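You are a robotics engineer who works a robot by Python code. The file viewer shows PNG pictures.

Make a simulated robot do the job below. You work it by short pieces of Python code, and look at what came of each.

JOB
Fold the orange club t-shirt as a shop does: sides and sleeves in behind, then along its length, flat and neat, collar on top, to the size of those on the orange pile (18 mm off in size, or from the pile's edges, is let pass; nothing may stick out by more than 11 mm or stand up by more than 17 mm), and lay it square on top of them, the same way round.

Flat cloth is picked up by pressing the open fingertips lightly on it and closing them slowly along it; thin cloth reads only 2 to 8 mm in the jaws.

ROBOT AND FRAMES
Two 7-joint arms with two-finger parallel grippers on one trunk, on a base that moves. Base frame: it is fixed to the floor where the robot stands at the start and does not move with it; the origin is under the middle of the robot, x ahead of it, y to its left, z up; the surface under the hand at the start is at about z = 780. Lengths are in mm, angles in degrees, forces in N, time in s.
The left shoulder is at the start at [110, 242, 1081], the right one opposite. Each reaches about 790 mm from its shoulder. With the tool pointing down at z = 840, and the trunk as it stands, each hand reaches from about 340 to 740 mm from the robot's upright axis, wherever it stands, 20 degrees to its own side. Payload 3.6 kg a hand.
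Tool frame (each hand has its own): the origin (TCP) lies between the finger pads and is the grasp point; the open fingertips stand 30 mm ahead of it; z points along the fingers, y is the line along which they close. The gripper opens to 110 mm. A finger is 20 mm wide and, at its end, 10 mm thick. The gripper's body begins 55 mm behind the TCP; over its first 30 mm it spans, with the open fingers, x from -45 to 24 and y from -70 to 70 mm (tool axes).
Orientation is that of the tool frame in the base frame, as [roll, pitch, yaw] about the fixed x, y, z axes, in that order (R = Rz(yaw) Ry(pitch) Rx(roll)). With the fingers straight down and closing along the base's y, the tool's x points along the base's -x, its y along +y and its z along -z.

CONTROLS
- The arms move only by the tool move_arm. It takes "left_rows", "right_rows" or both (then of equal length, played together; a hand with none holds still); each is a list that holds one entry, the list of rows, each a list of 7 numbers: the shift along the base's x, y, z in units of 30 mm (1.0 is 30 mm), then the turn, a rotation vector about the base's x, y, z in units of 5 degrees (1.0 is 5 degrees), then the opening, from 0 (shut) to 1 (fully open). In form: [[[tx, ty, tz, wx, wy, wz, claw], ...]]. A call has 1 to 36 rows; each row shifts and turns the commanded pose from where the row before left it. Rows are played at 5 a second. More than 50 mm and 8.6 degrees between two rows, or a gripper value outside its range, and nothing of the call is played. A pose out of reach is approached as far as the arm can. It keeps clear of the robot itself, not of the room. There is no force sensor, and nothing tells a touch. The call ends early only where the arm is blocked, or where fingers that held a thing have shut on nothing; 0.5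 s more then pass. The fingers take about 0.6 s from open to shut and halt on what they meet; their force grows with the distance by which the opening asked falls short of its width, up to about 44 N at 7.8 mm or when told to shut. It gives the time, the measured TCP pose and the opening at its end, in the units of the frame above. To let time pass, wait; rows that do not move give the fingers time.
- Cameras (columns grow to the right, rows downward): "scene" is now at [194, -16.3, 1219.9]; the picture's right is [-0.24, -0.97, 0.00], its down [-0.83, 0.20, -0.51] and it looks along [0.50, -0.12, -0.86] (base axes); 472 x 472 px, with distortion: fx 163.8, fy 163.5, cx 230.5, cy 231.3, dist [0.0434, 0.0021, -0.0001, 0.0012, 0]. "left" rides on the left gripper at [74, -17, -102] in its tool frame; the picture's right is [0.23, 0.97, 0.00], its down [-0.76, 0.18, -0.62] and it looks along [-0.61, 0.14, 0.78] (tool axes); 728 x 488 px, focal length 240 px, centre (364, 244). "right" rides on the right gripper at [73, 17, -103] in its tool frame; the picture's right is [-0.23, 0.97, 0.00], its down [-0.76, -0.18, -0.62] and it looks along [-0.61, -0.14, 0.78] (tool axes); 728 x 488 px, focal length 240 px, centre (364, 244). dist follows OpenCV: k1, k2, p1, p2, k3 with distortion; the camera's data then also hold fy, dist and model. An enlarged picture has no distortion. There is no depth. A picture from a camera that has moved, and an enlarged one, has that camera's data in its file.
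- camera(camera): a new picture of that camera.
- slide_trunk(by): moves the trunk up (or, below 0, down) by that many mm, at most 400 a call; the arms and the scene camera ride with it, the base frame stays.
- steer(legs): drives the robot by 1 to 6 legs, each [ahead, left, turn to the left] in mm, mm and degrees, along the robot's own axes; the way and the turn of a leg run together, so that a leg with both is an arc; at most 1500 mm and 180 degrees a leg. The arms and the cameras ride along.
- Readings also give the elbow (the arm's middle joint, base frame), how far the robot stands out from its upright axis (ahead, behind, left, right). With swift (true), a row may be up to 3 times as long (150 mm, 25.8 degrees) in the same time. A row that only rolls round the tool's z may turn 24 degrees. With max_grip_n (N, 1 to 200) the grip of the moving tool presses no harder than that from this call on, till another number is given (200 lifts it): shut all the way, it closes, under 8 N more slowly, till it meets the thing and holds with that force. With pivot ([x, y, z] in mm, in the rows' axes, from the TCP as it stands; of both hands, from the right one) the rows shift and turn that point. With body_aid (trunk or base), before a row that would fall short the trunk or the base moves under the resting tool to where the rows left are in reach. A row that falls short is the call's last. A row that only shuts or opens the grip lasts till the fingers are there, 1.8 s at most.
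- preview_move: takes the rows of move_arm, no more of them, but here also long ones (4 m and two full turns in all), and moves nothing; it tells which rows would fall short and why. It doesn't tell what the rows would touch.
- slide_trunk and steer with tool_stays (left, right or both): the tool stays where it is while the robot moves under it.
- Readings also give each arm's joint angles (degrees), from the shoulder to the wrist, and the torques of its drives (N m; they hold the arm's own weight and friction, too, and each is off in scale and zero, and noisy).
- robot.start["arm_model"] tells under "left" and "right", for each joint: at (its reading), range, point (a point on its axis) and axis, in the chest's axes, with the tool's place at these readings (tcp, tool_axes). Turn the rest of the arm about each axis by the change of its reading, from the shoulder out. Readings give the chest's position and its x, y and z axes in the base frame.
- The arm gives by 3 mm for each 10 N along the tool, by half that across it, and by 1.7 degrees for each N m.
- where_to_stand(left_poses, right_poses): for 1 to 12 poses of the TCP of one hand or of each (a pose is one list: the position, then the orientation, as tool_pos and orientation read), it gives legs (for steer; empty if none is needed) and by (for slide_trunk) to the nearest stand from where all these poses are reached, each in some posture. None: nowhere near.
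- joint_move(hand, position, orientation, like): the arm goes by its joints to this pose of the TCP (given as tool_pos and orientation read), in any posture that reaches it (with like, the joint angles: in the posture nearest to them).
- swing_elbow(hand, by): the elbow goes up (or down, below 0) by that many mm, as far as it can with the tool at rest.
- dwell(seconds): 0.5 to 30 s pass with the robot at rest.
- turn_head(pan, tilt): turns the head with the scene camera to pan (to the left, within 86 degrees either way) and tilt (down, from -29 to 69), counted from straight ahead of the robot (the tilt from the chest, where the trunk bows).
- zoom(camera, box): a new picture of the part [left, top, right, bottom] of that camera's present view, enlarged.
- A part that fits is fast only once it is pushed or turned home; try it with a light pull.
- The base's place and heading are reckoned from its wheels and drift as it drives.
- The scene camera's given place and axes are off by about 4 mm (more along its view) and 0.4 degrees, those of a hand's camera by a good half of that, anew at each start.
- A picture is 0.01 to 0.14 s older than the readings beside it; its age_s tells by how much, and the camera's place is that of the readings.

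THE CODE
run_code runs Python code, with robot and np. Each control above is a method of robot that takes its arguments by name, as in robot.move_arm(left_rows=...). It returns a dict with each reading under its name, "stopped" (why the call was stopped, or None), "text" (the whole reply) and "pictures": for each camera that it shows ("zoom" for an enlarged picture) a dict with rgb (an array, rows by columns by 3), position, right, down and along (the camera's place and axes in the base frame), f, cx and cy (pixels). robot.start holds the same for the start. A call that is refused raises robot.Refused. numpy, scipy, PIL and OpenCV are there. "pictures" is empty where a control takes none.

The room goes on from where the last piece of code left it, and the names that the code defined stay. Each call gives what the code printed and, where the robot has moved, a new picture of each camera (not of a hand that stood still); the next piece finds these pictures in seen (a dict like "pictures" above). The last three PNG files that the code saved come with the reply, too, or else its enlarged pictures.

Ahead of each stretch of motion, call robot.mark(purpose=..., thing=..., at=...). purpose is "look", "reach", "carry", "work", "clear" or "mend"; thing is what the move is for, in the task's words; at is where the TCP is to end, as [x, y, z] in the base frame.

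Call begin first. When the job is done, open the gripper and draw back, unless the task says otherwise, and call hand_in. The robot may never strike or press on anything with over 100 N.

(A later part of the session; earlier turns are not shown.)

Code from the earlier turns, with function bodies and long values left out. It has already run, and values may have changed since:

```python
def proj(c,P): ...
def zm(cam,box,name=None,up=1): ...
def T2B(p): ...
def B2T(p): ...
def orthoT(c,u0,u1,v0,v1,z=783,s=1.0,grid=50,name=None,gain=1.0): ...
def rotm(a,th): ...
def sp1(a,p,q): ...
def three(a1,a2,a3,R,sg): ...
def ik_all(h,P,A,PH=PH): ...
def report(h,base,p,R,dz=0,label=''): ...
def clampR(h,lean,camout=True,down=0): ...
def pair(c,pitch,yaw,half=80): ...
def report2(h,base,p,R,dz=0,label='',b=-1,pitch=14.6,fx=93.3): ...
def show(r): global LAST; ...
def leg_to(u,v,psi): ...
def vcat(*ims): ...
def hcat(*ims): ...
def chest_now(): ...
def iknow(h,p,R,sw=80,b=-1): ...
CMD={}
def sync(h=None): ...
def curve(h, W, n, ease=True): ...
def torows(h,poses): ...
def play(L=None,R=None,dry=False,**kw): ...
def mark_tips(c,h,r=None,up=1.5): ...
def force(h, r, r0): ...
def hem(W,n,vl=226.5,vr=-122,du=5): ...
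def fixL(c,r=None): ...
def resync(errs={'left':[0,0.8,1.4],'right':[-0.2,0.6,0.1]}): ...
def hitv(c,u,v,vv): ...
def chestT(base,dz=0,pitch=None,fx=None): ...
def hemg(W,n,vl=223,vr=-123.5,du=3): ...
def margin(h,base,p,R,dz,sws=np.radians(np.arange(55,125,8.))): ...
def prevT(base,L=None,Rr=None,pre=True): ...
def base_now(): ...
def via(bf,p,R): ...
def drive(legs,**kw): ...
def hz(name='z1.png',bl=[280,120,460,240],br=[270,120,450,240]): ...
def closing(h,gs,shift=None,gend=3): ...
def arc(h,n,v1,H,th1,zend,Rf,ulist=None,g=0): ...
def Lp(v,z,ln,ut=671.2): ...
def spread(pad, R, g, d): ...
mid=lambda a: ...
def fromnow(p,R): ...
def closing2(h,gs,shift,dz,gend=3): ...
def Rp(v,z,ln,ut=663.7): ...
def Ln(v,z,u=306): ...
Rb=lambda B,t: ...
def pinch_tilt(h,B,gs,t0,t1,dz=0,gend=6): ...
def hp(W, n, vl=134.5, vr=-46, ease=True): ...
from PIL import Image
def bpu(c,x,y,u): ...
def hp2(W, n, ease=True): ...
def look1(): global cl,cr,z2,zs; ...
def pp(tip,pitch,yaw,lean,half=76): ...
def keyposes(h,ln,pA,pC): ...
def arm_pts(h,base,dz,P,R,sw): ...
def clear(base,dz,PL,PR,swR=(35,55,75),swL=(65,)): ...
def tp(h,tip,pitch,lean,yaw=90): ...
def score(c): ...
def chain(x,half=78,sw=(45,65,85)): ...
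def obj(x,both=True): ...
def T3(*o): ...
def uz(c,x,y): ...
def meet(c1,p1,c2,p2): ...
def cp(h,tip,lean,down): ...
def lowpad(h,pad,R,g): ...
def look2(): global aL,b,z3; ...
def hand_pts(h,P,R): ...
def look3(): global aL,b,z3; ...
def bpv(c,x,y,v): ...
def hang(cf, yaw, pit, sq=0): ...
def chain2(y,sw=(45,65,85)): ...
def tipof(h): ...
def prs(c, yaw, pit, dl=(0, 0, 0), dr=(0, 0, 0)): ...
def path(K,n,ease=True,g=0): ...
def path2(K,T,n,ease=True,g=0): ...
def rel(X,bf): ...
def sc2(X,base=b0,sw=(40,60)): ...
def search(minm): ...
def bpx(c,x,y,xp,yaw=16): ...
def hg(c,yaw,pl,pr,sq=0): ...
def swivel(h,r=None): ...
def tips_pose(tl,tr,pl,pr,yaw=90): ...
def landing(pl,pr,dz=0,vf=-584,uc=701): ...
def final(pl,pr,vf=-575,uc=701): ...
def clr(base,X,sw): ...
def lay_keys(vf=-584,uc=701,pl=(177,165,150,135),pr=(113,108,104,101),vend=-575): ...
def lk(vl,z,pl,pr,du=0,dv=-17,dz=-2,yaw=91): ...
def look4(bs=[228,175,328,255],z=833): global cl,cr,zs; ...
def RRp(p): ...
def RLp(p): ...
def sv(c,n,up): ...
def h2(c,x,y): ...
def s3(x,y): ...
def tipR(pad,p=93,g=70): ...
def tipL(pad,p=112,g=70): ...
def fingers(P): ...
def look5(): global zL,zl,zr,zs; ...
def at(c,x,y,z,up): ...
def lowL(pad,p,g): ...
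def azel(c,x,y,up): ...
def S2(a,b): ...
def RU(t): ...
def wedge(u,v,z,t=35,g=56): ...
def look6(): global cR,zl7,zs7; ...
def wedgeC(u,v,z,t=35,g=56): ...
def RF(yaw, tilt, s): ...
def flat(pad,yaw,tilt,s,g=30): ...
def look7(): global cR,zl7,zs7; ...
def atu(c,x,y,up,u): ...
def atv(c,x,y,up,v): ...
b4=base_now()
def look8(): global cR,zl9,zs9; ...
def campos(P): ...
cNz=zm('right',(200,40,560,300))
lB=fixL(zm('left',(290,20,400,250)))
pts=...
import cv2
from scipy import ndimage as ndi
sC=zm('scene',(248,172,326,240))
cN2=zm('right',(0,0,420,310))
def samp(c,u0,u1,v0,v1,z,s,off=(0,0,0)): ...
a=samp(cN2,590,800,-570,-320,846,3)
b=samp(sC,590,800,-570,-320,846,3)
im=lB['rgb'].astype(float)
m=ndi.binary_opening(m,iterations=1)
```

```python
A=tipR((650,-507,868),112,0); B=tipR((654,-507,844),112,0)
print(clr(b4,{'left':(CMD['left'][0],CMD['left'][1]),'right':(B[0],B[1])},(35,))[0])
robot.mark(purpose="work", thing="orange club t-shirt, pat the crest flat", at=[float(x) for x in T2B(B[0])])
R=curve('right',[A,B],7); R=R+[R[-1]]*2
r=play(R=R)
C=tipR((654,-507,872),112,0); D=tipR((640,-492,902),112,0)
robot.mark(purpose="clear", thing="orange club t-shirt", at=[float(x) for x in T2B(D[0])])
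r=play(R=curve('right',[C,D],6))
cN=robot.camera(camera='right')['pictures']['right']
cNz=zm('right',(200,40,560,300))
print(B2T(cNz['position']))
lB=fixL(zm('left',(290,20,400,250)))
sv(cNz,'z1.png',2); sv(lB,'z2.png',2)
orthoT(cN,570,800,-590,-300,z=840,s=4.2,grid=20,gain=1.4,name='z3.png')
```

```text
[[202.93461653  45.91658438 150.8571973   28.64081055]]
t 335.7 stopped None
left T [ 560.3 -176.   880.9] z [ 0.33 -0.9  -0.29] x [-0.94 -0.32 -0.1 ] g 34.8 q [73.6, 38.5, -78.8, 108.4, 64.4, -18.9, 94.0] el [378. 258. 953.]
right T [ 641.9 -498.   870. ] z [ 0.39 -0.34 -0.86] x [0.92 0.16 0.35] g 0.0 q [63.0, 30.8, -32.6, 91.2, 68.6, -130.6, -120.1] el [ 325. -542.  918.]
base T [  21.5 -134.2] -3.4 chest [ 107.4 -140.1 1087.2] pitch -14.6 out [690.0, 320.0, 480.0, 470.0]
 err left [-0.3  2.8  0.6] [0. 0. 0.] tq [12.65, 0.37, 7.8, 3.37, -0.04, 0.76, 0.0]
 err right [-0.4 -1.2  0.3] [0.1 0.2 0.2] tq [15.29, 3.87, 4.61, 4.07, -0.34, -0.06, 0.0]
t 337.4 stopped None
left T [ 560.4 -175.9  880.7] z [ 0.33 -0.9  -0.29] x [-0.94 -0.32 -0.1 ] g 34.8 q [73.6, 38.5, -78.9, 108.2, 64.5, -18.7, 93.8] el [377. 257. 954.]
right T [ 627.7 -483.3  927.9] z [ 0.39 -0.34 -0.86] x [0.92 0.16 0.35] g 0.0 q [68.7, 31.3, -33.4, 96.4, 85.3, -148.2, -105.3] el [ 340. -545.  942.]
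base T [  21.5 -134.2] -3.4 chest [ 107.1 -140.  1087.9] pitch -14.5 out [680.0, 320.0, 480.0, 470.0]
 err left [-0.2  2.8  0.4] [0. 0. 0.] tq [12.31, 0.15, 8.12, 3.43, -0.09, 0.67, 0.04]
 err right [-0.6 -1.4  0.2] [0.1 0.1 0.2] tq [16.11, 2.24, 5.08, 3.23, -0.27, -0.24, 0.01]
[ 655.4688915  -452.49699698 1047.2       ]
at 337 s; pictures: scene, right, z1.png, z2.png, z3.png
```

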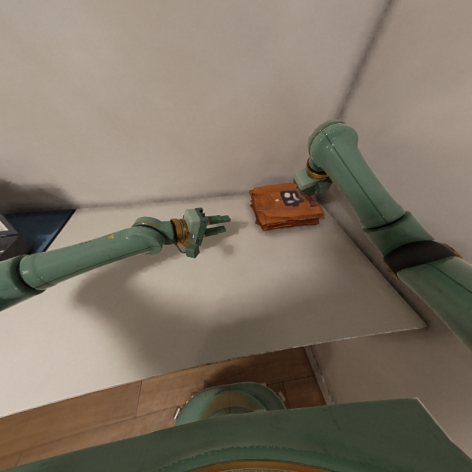

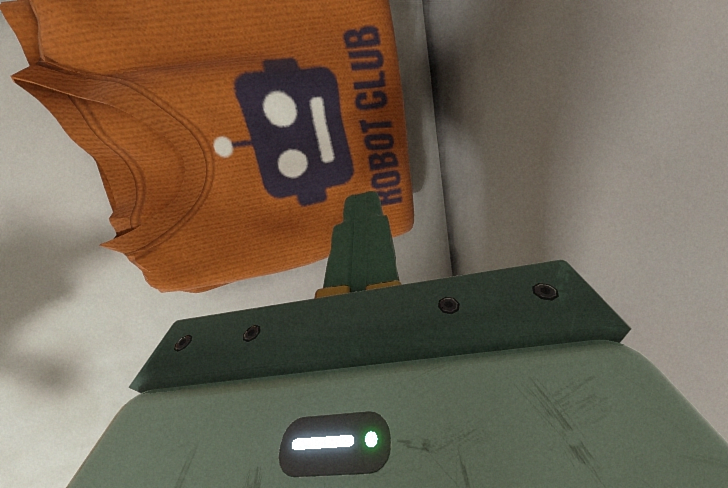

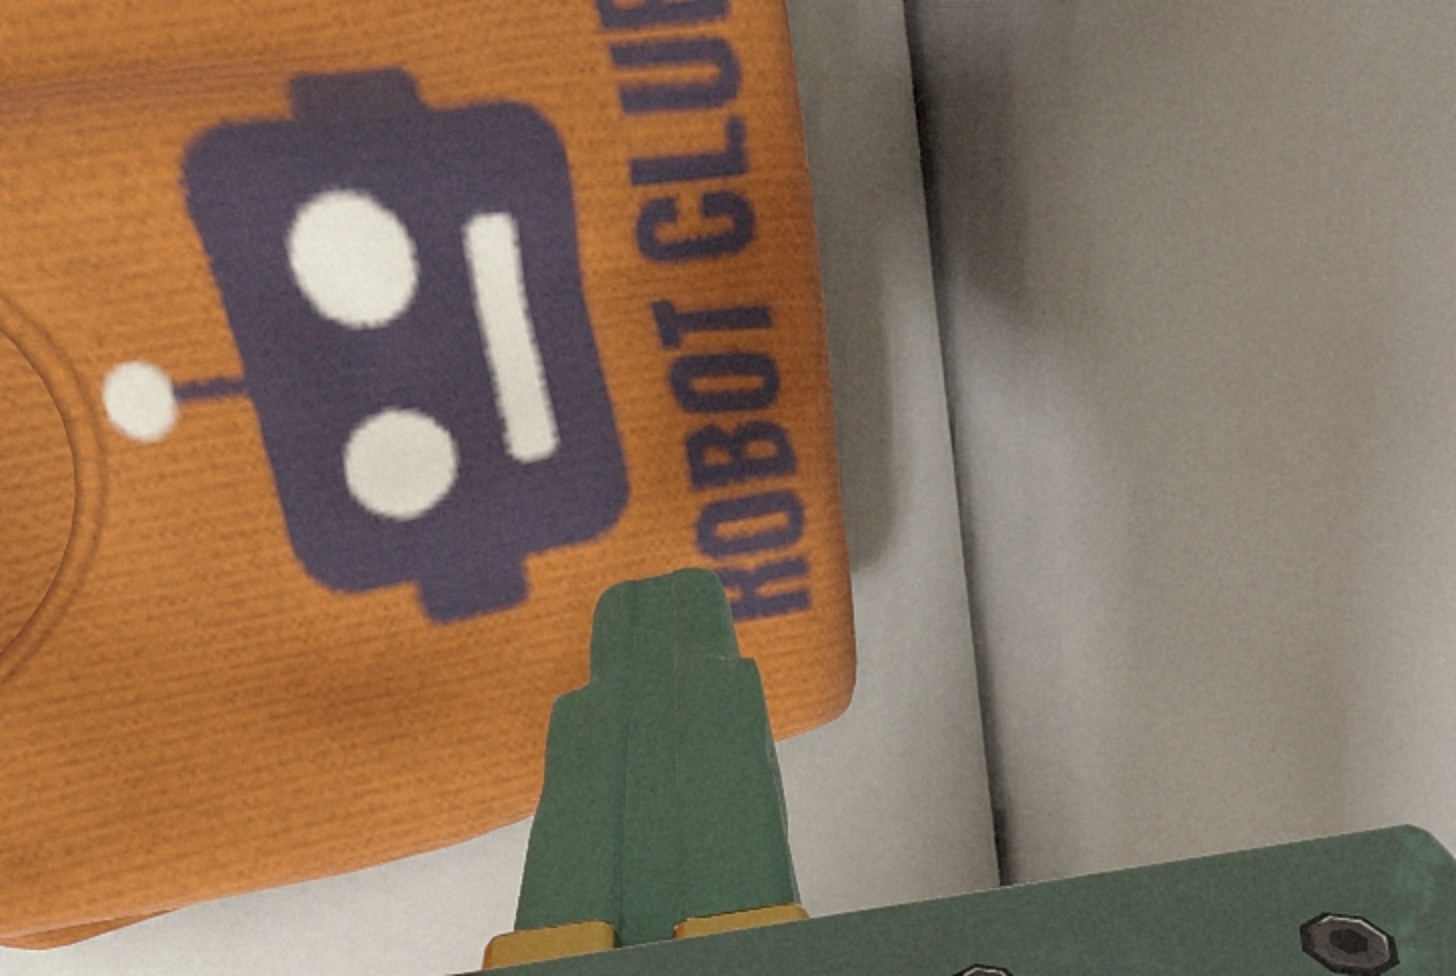

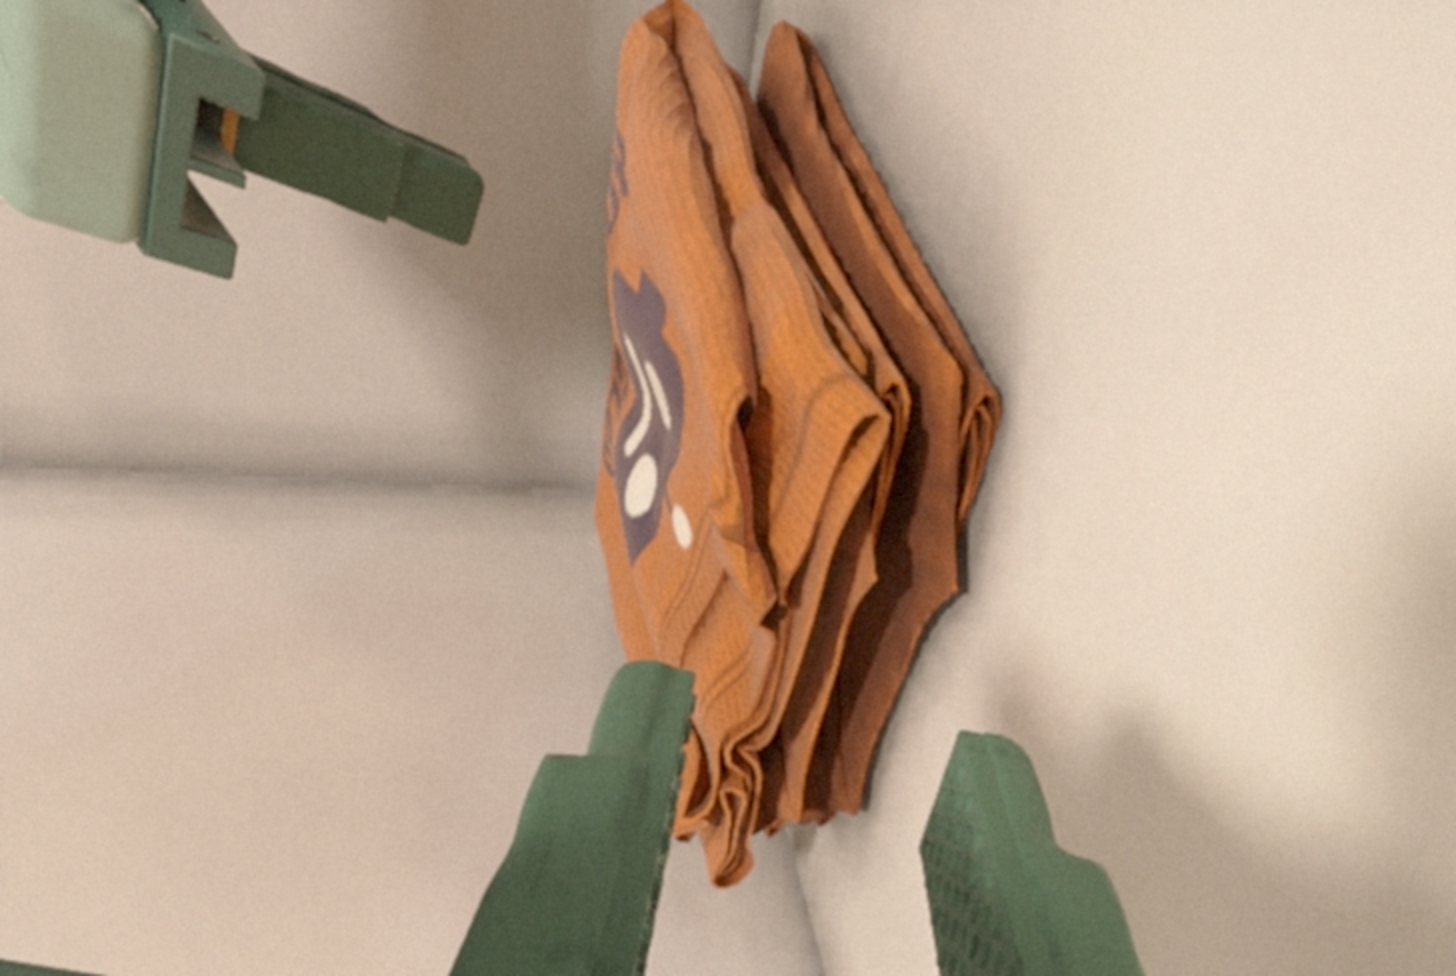

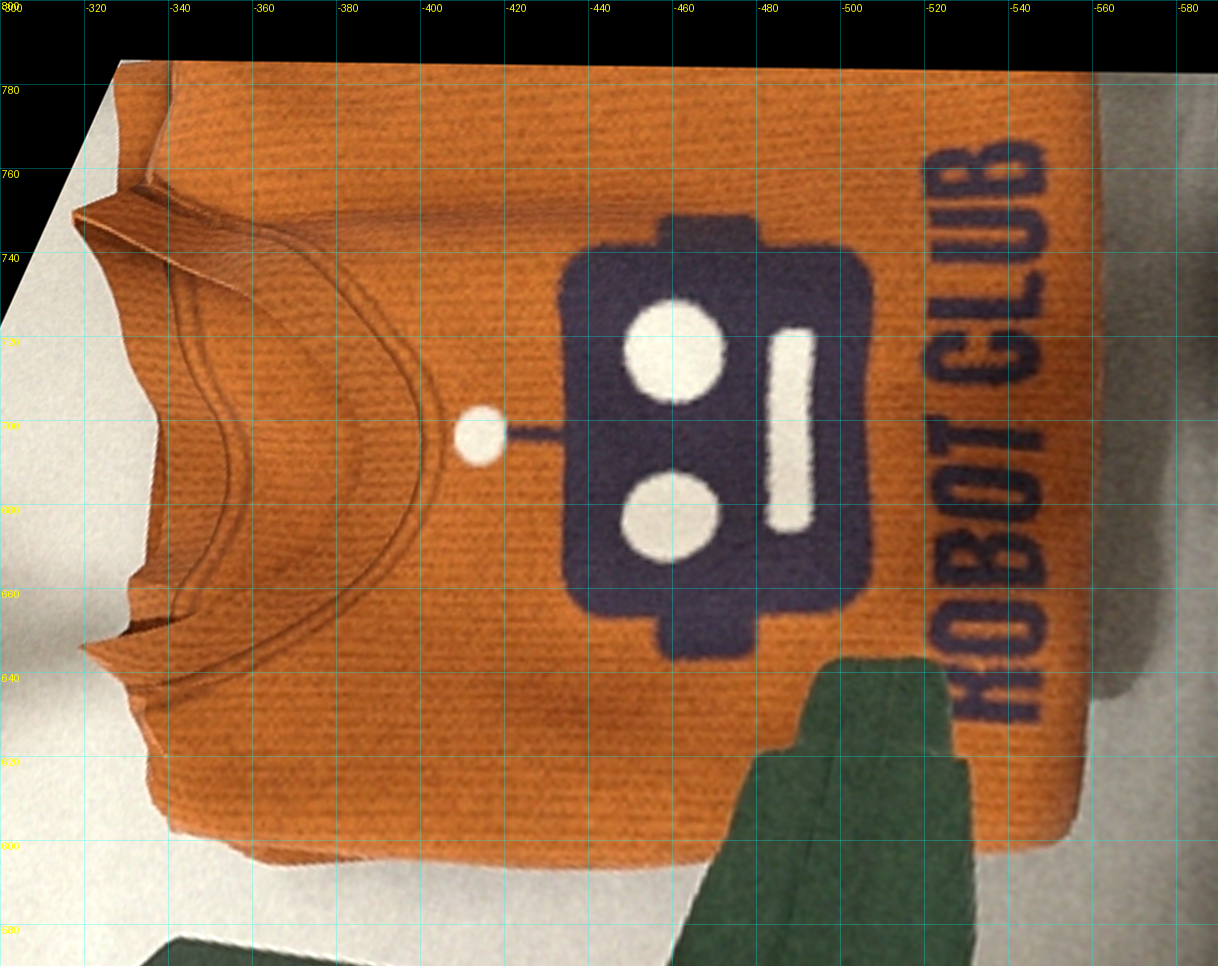

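```python
print(T3((cNz,620/2,522/2),(lB,616/2,271/2)))
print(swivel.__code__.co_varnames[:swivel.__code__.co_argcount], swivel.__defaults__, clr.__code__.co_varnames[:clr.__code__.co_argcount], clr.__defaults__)
from scipy.spatial.transform import Rotation as Rot
def Rz_(d): return Rot.from_euler('z',d,degrees=True).as_matrix()
Lend=(np.array([500,-90,930.]),CMD['left'][1],0.9)
for u,v,z,t,y in [(500,-400,930,45,0),(500,-400,930,55,0),(500,-380,930,50,-15),(500,-380,930,50,-30),(490,-350,930,50,-30),(490,-350,930,55,-40),(520,-380,940,45,-20)]:
    P=(np.array([u,v,z],float),Rz_(y)@RU(t),0.9)
    print(u,v,z,t,y,np.round(campos(P)), np.round(clr(b4,{'left':(Lend[0],Lend[1]),'right':(P[0],P[1])},(25,35,45))[0]).tolist())
```

```text
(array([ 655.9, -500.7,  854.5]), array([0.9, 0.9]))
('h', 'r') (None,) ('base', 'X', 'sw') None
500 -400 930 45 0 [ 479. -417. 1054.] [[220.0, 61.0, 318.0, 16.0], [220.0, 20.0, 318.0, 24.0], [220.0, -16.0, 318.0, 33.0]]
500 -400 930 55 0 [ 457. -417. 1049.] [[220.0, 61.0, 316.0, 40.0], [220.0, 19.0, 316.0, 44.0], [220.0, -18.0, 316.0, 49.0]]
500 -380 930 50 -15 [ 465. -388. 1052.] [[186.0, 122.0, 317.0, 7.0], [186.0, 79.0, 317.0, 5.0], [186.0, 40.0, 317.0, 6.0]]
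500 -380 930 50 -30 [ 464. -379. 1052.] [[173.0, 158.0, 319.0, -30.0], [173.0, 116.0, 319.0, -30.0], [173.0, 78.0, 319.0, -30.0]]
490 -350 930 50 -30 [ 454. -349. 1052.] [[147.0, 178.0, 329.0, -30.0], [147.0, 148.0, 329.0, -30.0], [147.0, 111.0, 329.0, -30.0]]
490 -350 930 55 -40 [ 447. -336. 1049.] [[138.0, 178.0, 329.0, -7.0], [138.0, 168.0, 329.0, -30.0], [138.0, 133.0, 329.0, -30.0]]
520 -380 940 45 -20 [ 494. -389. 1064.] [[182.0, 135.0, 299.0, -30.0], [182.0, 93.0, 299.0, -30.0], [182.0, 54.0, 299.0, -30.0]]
at 337 s; pictures: none, as the robot has not moved
```

```python
print(swivel('right'), swivel('left'))
Rend=(np.array([505,-390,935.]),Rz_(-8)@RU(55),0.9)
Rmid=(np.array([575,-440,940.]),(Rot.from_matrix(Rend[1])*Rot.from_rotvec(0.5*(Rot.from_matrix(Rend[1]).inv()*Rot.from_matrix(CMD['right'][1])).as_rotvec())).as_matrix(),0.45)
Lend=(np.array([510,-100,925.]),CMD['left'][1],0.9)
R=curve('right',[Rmid,Rend],10); L=curve('left',[Lend],10)
for a,b in zip(L,R):
    print(np.round(b[0]), np.round(clr(b4,{'left':(a[0],a[1]),'right':(b[0],b[1])},(30,35,40))[0]).tolist())
play(L=L,R=R,dry=True)
```

```text
(np.float64(44.0), np.float64(1.0), 444) (np.float64(82.0), np.float64(2.0), 400)
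[ 626. -480.  929.] [[203.0, 62.0, 169.0, 3.0], [203.0, 47.0, 169.0, 6.0], [203.0, 33.0, 169.0, 10.0]]
[ 618. -474.  932.] [[203.0, 60.0, 182.0, 3.0], [203.0, 44.0, 182.0, 7.0], [203.0, 29.0, 182.0, 11.0]]
[ 605. -463.  936.] [[203.0, 56.0, 205.0, 5.0], [203.0, 40.0, 205.0, 9.0], [203.0, 24.0, 205.0, 13.0]]
[ 590. -452.  939.] [[202.0, 55.0, 229.0, 8.0], [202.0, 37.0, 229.0, 11.0], [202.0, 21.0, 229.0, 15.0]]
[ 575. -440.  940.] [[201.0, 55.0, 245.0, 11.0], [201.0, 36.0, 245.0, 14.0], [201.0, 19.0, 245.0, 18.0]]
[ 558. -428.  940.] [[199.0, 56.0, 260.0, 15.0], [199.0, 37.0, 260.0, 18.0], [199.0, 19.0, 260.0, 21.0]]
[ 540. -415.  939.] [[197.0, 60.0, 277.0, 19.0], [197.0, 40.0, 277.0, 22.0], [197.0, 21.0, 277.0, 24.0]]
[ 521. -401.  937.] [[196.0, 65.0, 295.0, 24.0], [196.0, 45.0, 295.0, 26.0], [196.0, 25.0, 295.0, 28.0]]
[ 509. -393.  936.] [[195.0, 69.0, 307.0, 28.0], [195.0, 49.0, 307.0, 29.0], [195.0, 29.0, 307.0, 30.0]]
[ 505. -390.  935.] [[195.0, 71.0, 311.0, 29.0], [195.0, 50.0, 311.0, 30.0], [195.0, 30.0, 311.0, 31.0]]
PREVIEW every row is in reach
at 337 s; pictures: scene
```

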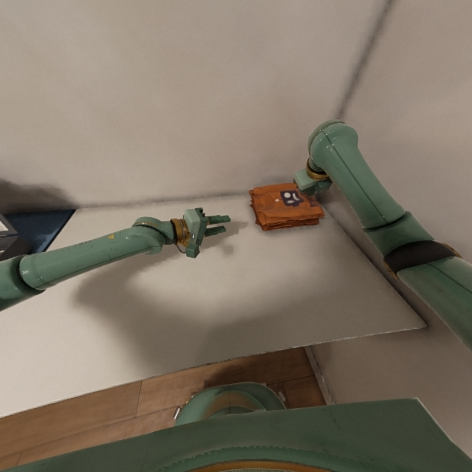

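```python
Rend=(np.array([510,-310,940.]),Rz_(-14)@RU(55),0.9)
Rmid=(np.array([590,-400,945.]),(Rot.from_matrix(Rend[1])*Rot.from_rotvec(0.6*(Rot.from_matrix(Rend[1]).inv()*Rot.from_matrix(CMD['right'][1])).as_rotvec())).as_matrix(),0.45)
Lend=(np.array([510,-50,925.]),CMD['left'][1],0.9)
R=curve('right',[Rmid,Rend],11); L=curve('left',[Lend],11)
for a,b in zip(L,R):
    print(np.round(b[0]), np.round(clr(b4,{'left':(a[0],a[1]),'right':(b[0],b[1])},(35,45,55))[0]).tolist())
print(campos(Rend))
play(L=L,R=R,dry=True)
```

```text
[ 626. -477.  929.] [[201.0, 50.0, 168.0, 5.0], [201.0, 22.0, 168.0, 13.0], [201.0, -1.0, 168.0, 22.0]]
[ 621. -461.  934.] [[196.0, 56.0, 179.0, 2.0], [196.0, 27.0, 179.0, 11.0], [196.0, 2.0, 179.0, 20.0]]
[ 610. -437.  940.] [[188.0, 66.0, 197.0, -4.0], [188.0, 35.0, 197.0, 6.0], [188.0, 9.0, 197.0, 17.0]]
[ 598. -414.  944.] [[181.0, 78.0, 217.0, -11.0], [181.0, 45.0, 217.0, 2.0], [181.0, 17.0, 217.0, 13.0]]
[ 586. -394.  945.] [[174.0, 90.0, 234.0, -30.0], [174.0, 55.0, 234.0, -0.0], [174.0, 26.0, 234.0, 10.0]]
[ 572. -374.  945.] [[168.0, 103.0, 247.0, -13.0], [168.0, 67.0, 247.0, -3.0], [168.0, 35.0, 247.0, 7.0]]
[ 557. -355.  945.] [[163.0, 116.0, 261.0, -8.0], [163.0, 79.0, 261.0, -5.0], [163.0, 47.0, 261.0, 3.0]]
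[ 541. -338.  944.] [[161.0, 130.0, 276.0, -3.0], [161.0, 92.0, 276.0, -6.0], [161.0, 59.0, 276.0, -1.0]]
[ 524. -322.  942.] [[160.0, 143.0, 292.0, 3.0], [160.0, 105.0, 292.0, -4.0], [160.0, 72.0, 292.0, -5.0]]
[ 514. -313.  941.] [[160.0, 150.0, 303.0, 7.0], [160.0, 113.0, 303.0, -1.0], [160.0, 80.0, 303.0, -7.0]]
[ 510. -310.  940.] [[161.0, 152.0, 306.0, 9.0], [161.0, 115.0, 306.0, -0.0], [161.0, 82.0, 306.0, -8.0]]
[ 464.64822565 -316.21296438 1058.87647218]
PREVIEW every row is in reach
at 337 s; pictures: scene
```

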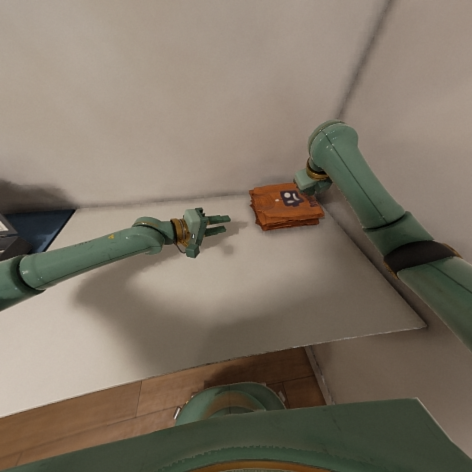

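```python
def slerp(Ra,Rb,t): 
    A=Rot.from_matrix(Ra); return (A*Rot.from_rotvec(t*(A.inv()*Rot.from_matrix(Rb)).as_rotvec())).as_matrix()
for yaw,tl in ((0,60),(-5,62)):
    Rend=(np.array([515,-305,935.]),Rz_(yaw)@RU(tl),0.9)
    Rmid=(np.array([590,-400,938.]),slerp(CMD['right'][1],Rend[1],0.5),0.45)
    Lend=(np.array([510,-50,925.]),CMD['left'][1],0.9)
    R=curve('right',[Rmid,Rend],11); L=curve('left',[Lend],11)
    for a,b in list(zip(L,R))[::2]:
        print(np.round(b[0]), np.round(clr(b4,{'left':(a[0],a[1]),'right':(b[0],b[1])},(35,45,55))[0]).tolist())
    print(campos(Rend))
```

```text
[ 627. -478.  928.] [[202.0, 48.0, 168.0, 7.0], [202.0, 21.0, 168.0, 14.0], [202.0, -2.0, 168.0, 23.0]]
[ 616. -449.  934.] [[199.0, 51.0, 194.0, 12.0], [199.0, 21.0, 194.0, 19.0], [199.0, -4.0, 194.0, 27.0]]
[ 596. -410.  938.] [[191.0, 61.0, 224.0, 18.0], [191.0, 27.0, 224.0, 24.0], [191.0, -1.0, 224.0, 32.0]]
[ 569. -368.  938.] [[181.0, 77.0, 248.0, 26.0], [181.0, 41.0, 248.0, 30.0], [181.0, 9.0, 248.0, 35.0]]
[ 532. -324.  936.] [[171.0, 101.0, 283.0, 34.0], [171.0, 63.0, 283.0, 35.0], [171.0, 30.0, 283.0, 36.0]]
[ 515. -305.  935.] [[169.0, 112.0, 300.0, 38.0], [169.0, 74.0, 300.0, 37.0], [169.0, 41.0, 300.0, 37.0]]
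[ 462.29938341 -322.         1049.71985448]
[ 627. -478.  928.] [[202.0, 48.0, 168.0, 7.0], [202.0, 21.0, 168.0, 14.0], [202.0, -2.0, 168.0, 23.0]]
[ 616. -449.  934.] [[198.0, 53.0, 195.0, 12.0], [198.0, 23.0, 195.0, 19.0], [198.0, -3.0, 195.0, 27.0]]
[ 596. -410.  938.] [[189.0, 65.0, 223.0, 18.0], [189.0, 31.0, 223.0, 23.0], [189.0, 3.0, 223.0, 30.0]]
[ 569. -368.  938.] [[177.0, 85.0, 248.0, 25.0], [177.0, 49.0, 248.0, 27.0], [177.0, 17.0, 248.0, 31.0]]
[ 532. -324.  936.] [[166.0, 113.0, 283.0, 33.0], [166.0, 75.0, 283.0, 32.0], [166.0, 42.0, 283.0, 31.0]]
[ 515. -305.  935.] [[162.0, 125.0, 299.0, 36.0], [162.0, 88.0, 299.0, 34.0], [162.0, 55.0, 299.0, 32.0]]
[ 457.06182914 -316.9960041  1047.81074525]
at 337 s; pictures: none, as the robot has not moved
```

```python
robot.mark(purpose="clear", thing="orange club t-shirt", at=[float(x) for x in T2B(Rend[0])])
r=play(L=L,R=R)
cE=robot.camera(camera='right')['pictures']['right']
pp=proj(cE,np.array([T2B(np.array(p,float)) for p in [(590,-320,780),(590,-570,780),(800,-320,855),(800,-570,855),(590,-570,850)]])); print(pp)
x0,y0=pp.min(0)-12; x1,y1=pp.max(0)+12
cEz=zm('right',(int(max(x0,0)),int(max(y0,0)),int(x1),int(y1)))
sE=zm('scene',(242,172,330,240))
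sv(cEz,'z1.png',2.2); sv(sE,'z2.png',2.4)
print(B2T(cEz['position']))
```

```text
t 340.1 stopped None
left T [509.5 -47.  925.8] z [ 0.33 -0.9  -0.29] x [-0.94 -0.32 -0.1 ] g 97.9 q [83.0, 66.7, -86.5, 126.5, 105.6, -12.3, 56.8] el [ 297.  366. 1030.]
right T [ 514.4 -305.8  935.6] z [ 0.88 -0.08 -0.47] x [ 0.47 -0.04  0.88] g 100.1 q [48.1, 26.9, -47.3, 140.3, 41.8, -130.2, -80.5] el [ 280. -514.  855.]
base T [  21.5 -134.2] -3.4 chest [ 106.9 -139.9 1088.1] pitch -14.5 out [540.0, 320.0, 580.0, 440.0]
 err left [-0.5  3.   0.8] [0.1 0.  0. ] tq [8.93, 1.35, 7.44, 2.18, 0.05, 0.66, 0.03]
 err right [-0.6 -0.8  0.6] [ 0.   0.3 -0.1] tq [10.62, 0.5, 4.19, 3.35, -0.54, -0.15, -0.01]
[[387.84094408 228.56158278]
 [603.45329902 170.02532931]
 [344.11234392  65.45003898]
 [542.06690314  -4.28032127]
 [660.68700345 116.96143996]]
[ 456.97406916 -318.03635031 1047.3       ]
at 340 s; pictures: scene, right, left, z1.png, z2.png
```

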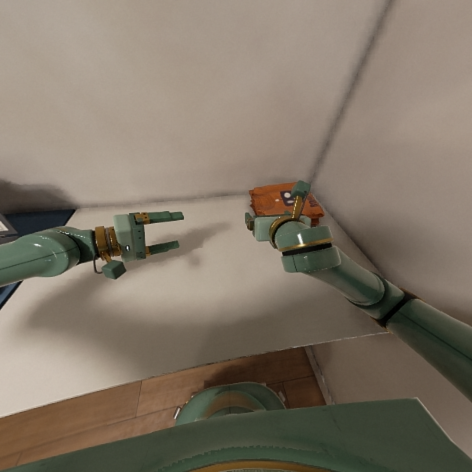

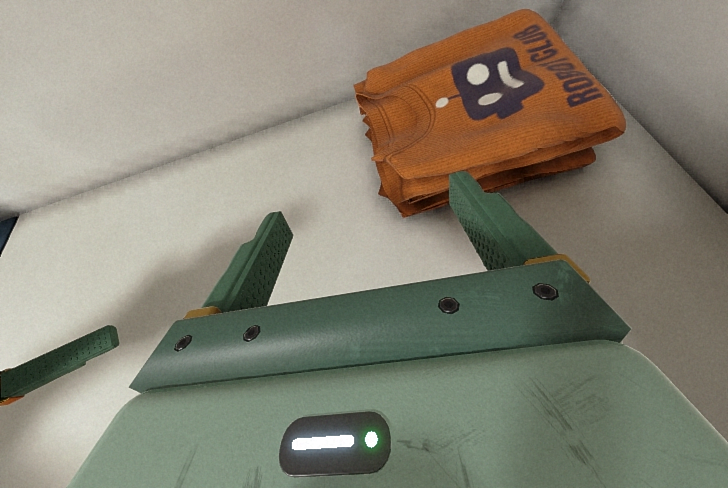

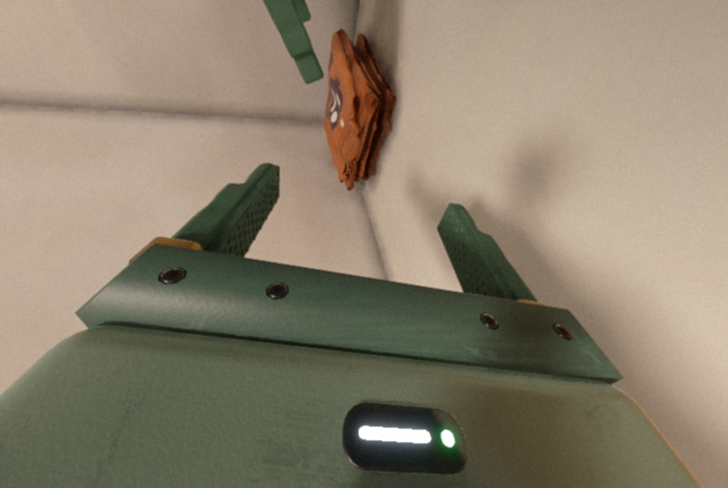

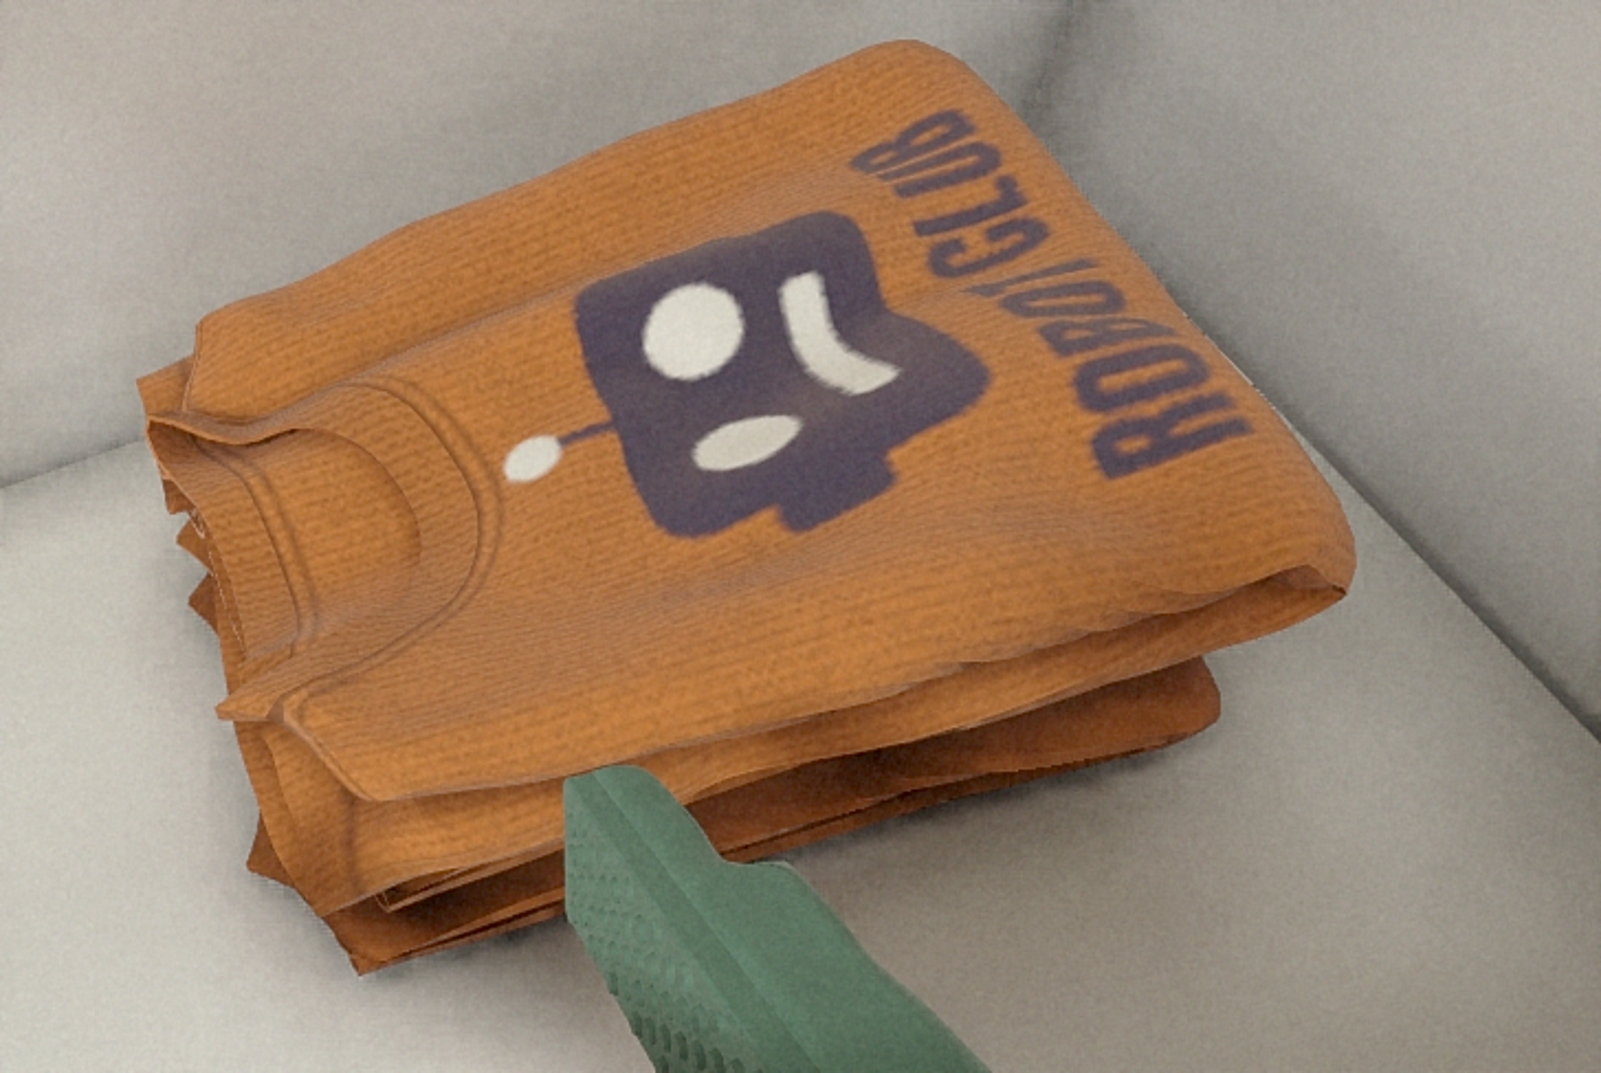

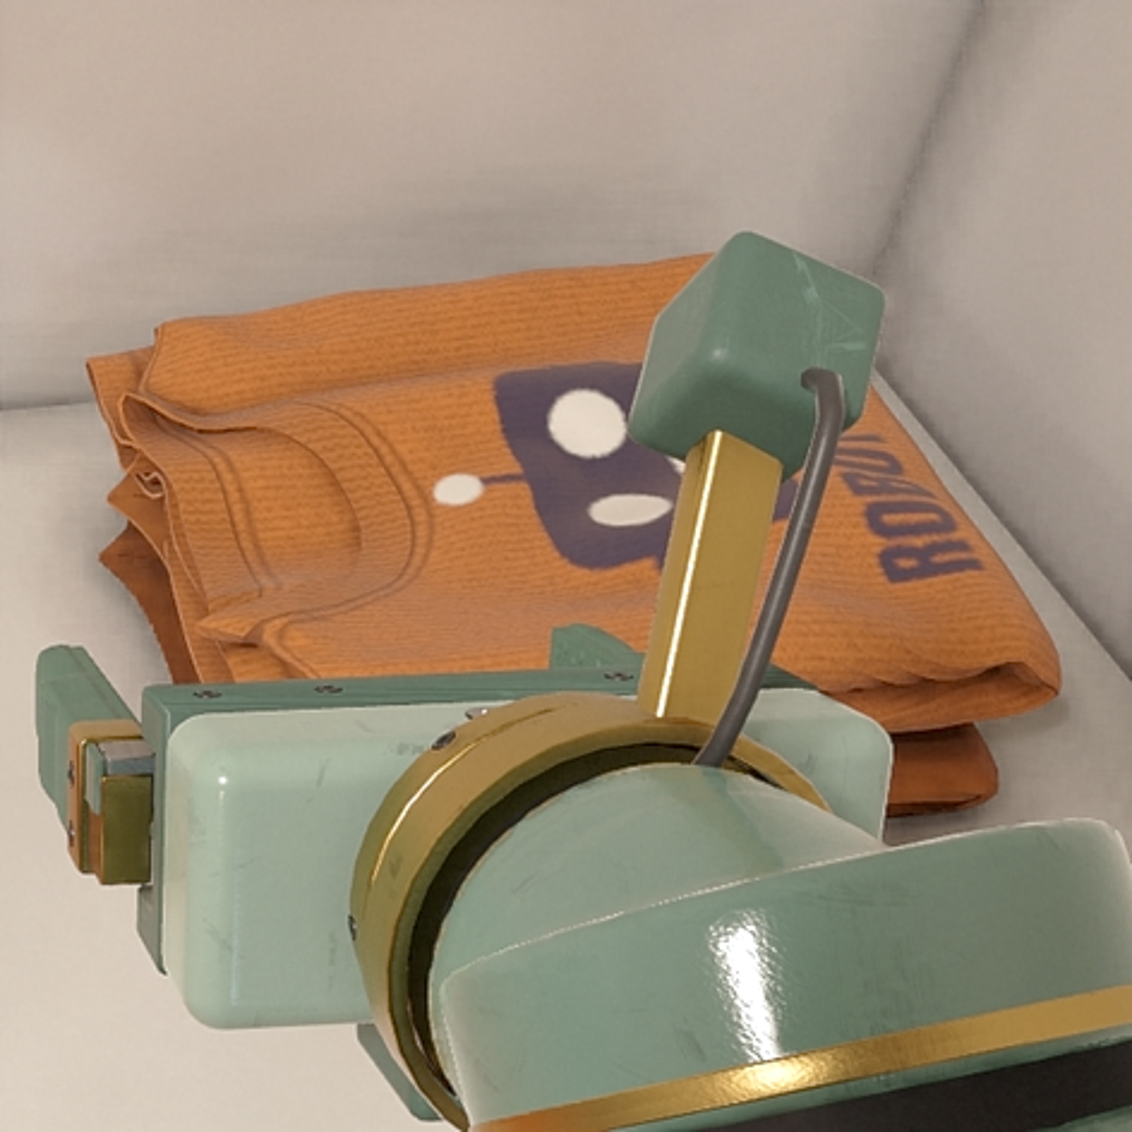

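```python
pts={'pile2 near corner':((388,912),(908,393)),'near hem corner':((321,916),(890,415)),'pile1 near corner':((360,974),(1000,400)),
'shirt fold near':((1347,592),(675,2)),'pile1 fold near':((1219,712),(783,20)),'near shoulder':((368,800),(755,398)),'near tip':((217,712),(777,603)),
'pile1 near tip':((246,868),(958,592)),'far hem':((136,380),(725,886)),'pile2 far tip':((176,540),(797,822)),'pile1 far tip':((188,602),(862,812)),'far tip':((146,420),(676,836)),'antenna':((533,458),(682,526))}
for k,(a,b) in pts.items(): print(k, T3((cEz,a[0]/2.2,a[1]/2.2),(lB,b[0]/2,b[1]/2)))
print('hem-half near edge', [at(cEz,x,y,z,2.2) for x,y,z in [(480,868,820),(560,845,820),(700,803,822),(850,750,824),(1000,718,824),(1200,655,826),(1300,620,828)]])
print('pile2 near edge', [at(cEz,x,y,804,2.2) for x,y in [(392,910),(480,880),(560,850)]])
print('pile1 near edge', [at(cEz,x,y,783,2.2) for x,y in [(362,972),(480,940),(800,853),(1000,785),(1200,730)]])
```

```text
pile2 near corner (array([ 602.2, -351.5,  803. ]), array([0.3, 0.3]))
near hem corner (array([ 598.6, -334.1,  814.6]), array([0.4, 0.4]))
pile1 near corner (array([ 597.2, -342. ,  782.2]), array([0.4, 0.4]))
shirt fold near (array([ 596.9, -559.6,  830.3]), array([0.8, 0.8]))
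pile1 fold near (array([ 596.9, -558.3,  792.6]), array([2., 2.]))
near shoulder (array([ 606.4, -349.5,  844.4]), array([0.4, 0.4]))
near tip (array([ 648.7, -322.8,  837. ]), array([1.8, 1.8]))
pile1 near tip (array([ 639.1, -319.4,  785.5]), array([0.2, 0.2]))
far hem (array([ 793.5, -326.4,  828.8]), array([2.1, 2.1]))
pile2 far tip (array([ 749.7, -324.8,  807.4]), array([0.2, 0.2]))
pile1 far tip (array([ 746.6, -324.4,  783.9]), array([1.7, 1.7]))
far tip (array([ 749.2, -323.4,  850.7]), array([2.5, 2.5]))
antenna (array([ 696.2, -416.9,  841. ]), array([0.8, 0.8]))
hem-half near edge [array([ 596.7, -373. ,  820. ]), array([ 596.8, -392.3,  820. ]), array([ 596.2, -424.6,  822. ]), array([ 597.7, -458.6,  824. ]), array([ 595.1, -490.2,  824. ]), array([ 595.5, -531.5,  826. ]), array([ 595.8, -550.8,  828. ])]
pile2 near edge [array([ 601.5, -352.5,  804. ]), array([ 603.1, -375.8,  804. ]), array([ 605.2, -397. ,  804. ])]
pile1 near edge [array([ 597.6, -342.5,  783. ]), array([ 597.5, -375.2,  783. ]), array([ 597.3, -460.1,  783. ]), array([ 600.9, -512.4,  783. ]), array([ 600.9, -561.2,  783. ])]
at 340 s; pictures: none, as the robot has not moved
```

Request:
hand_in()

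```text
Handed in.
```

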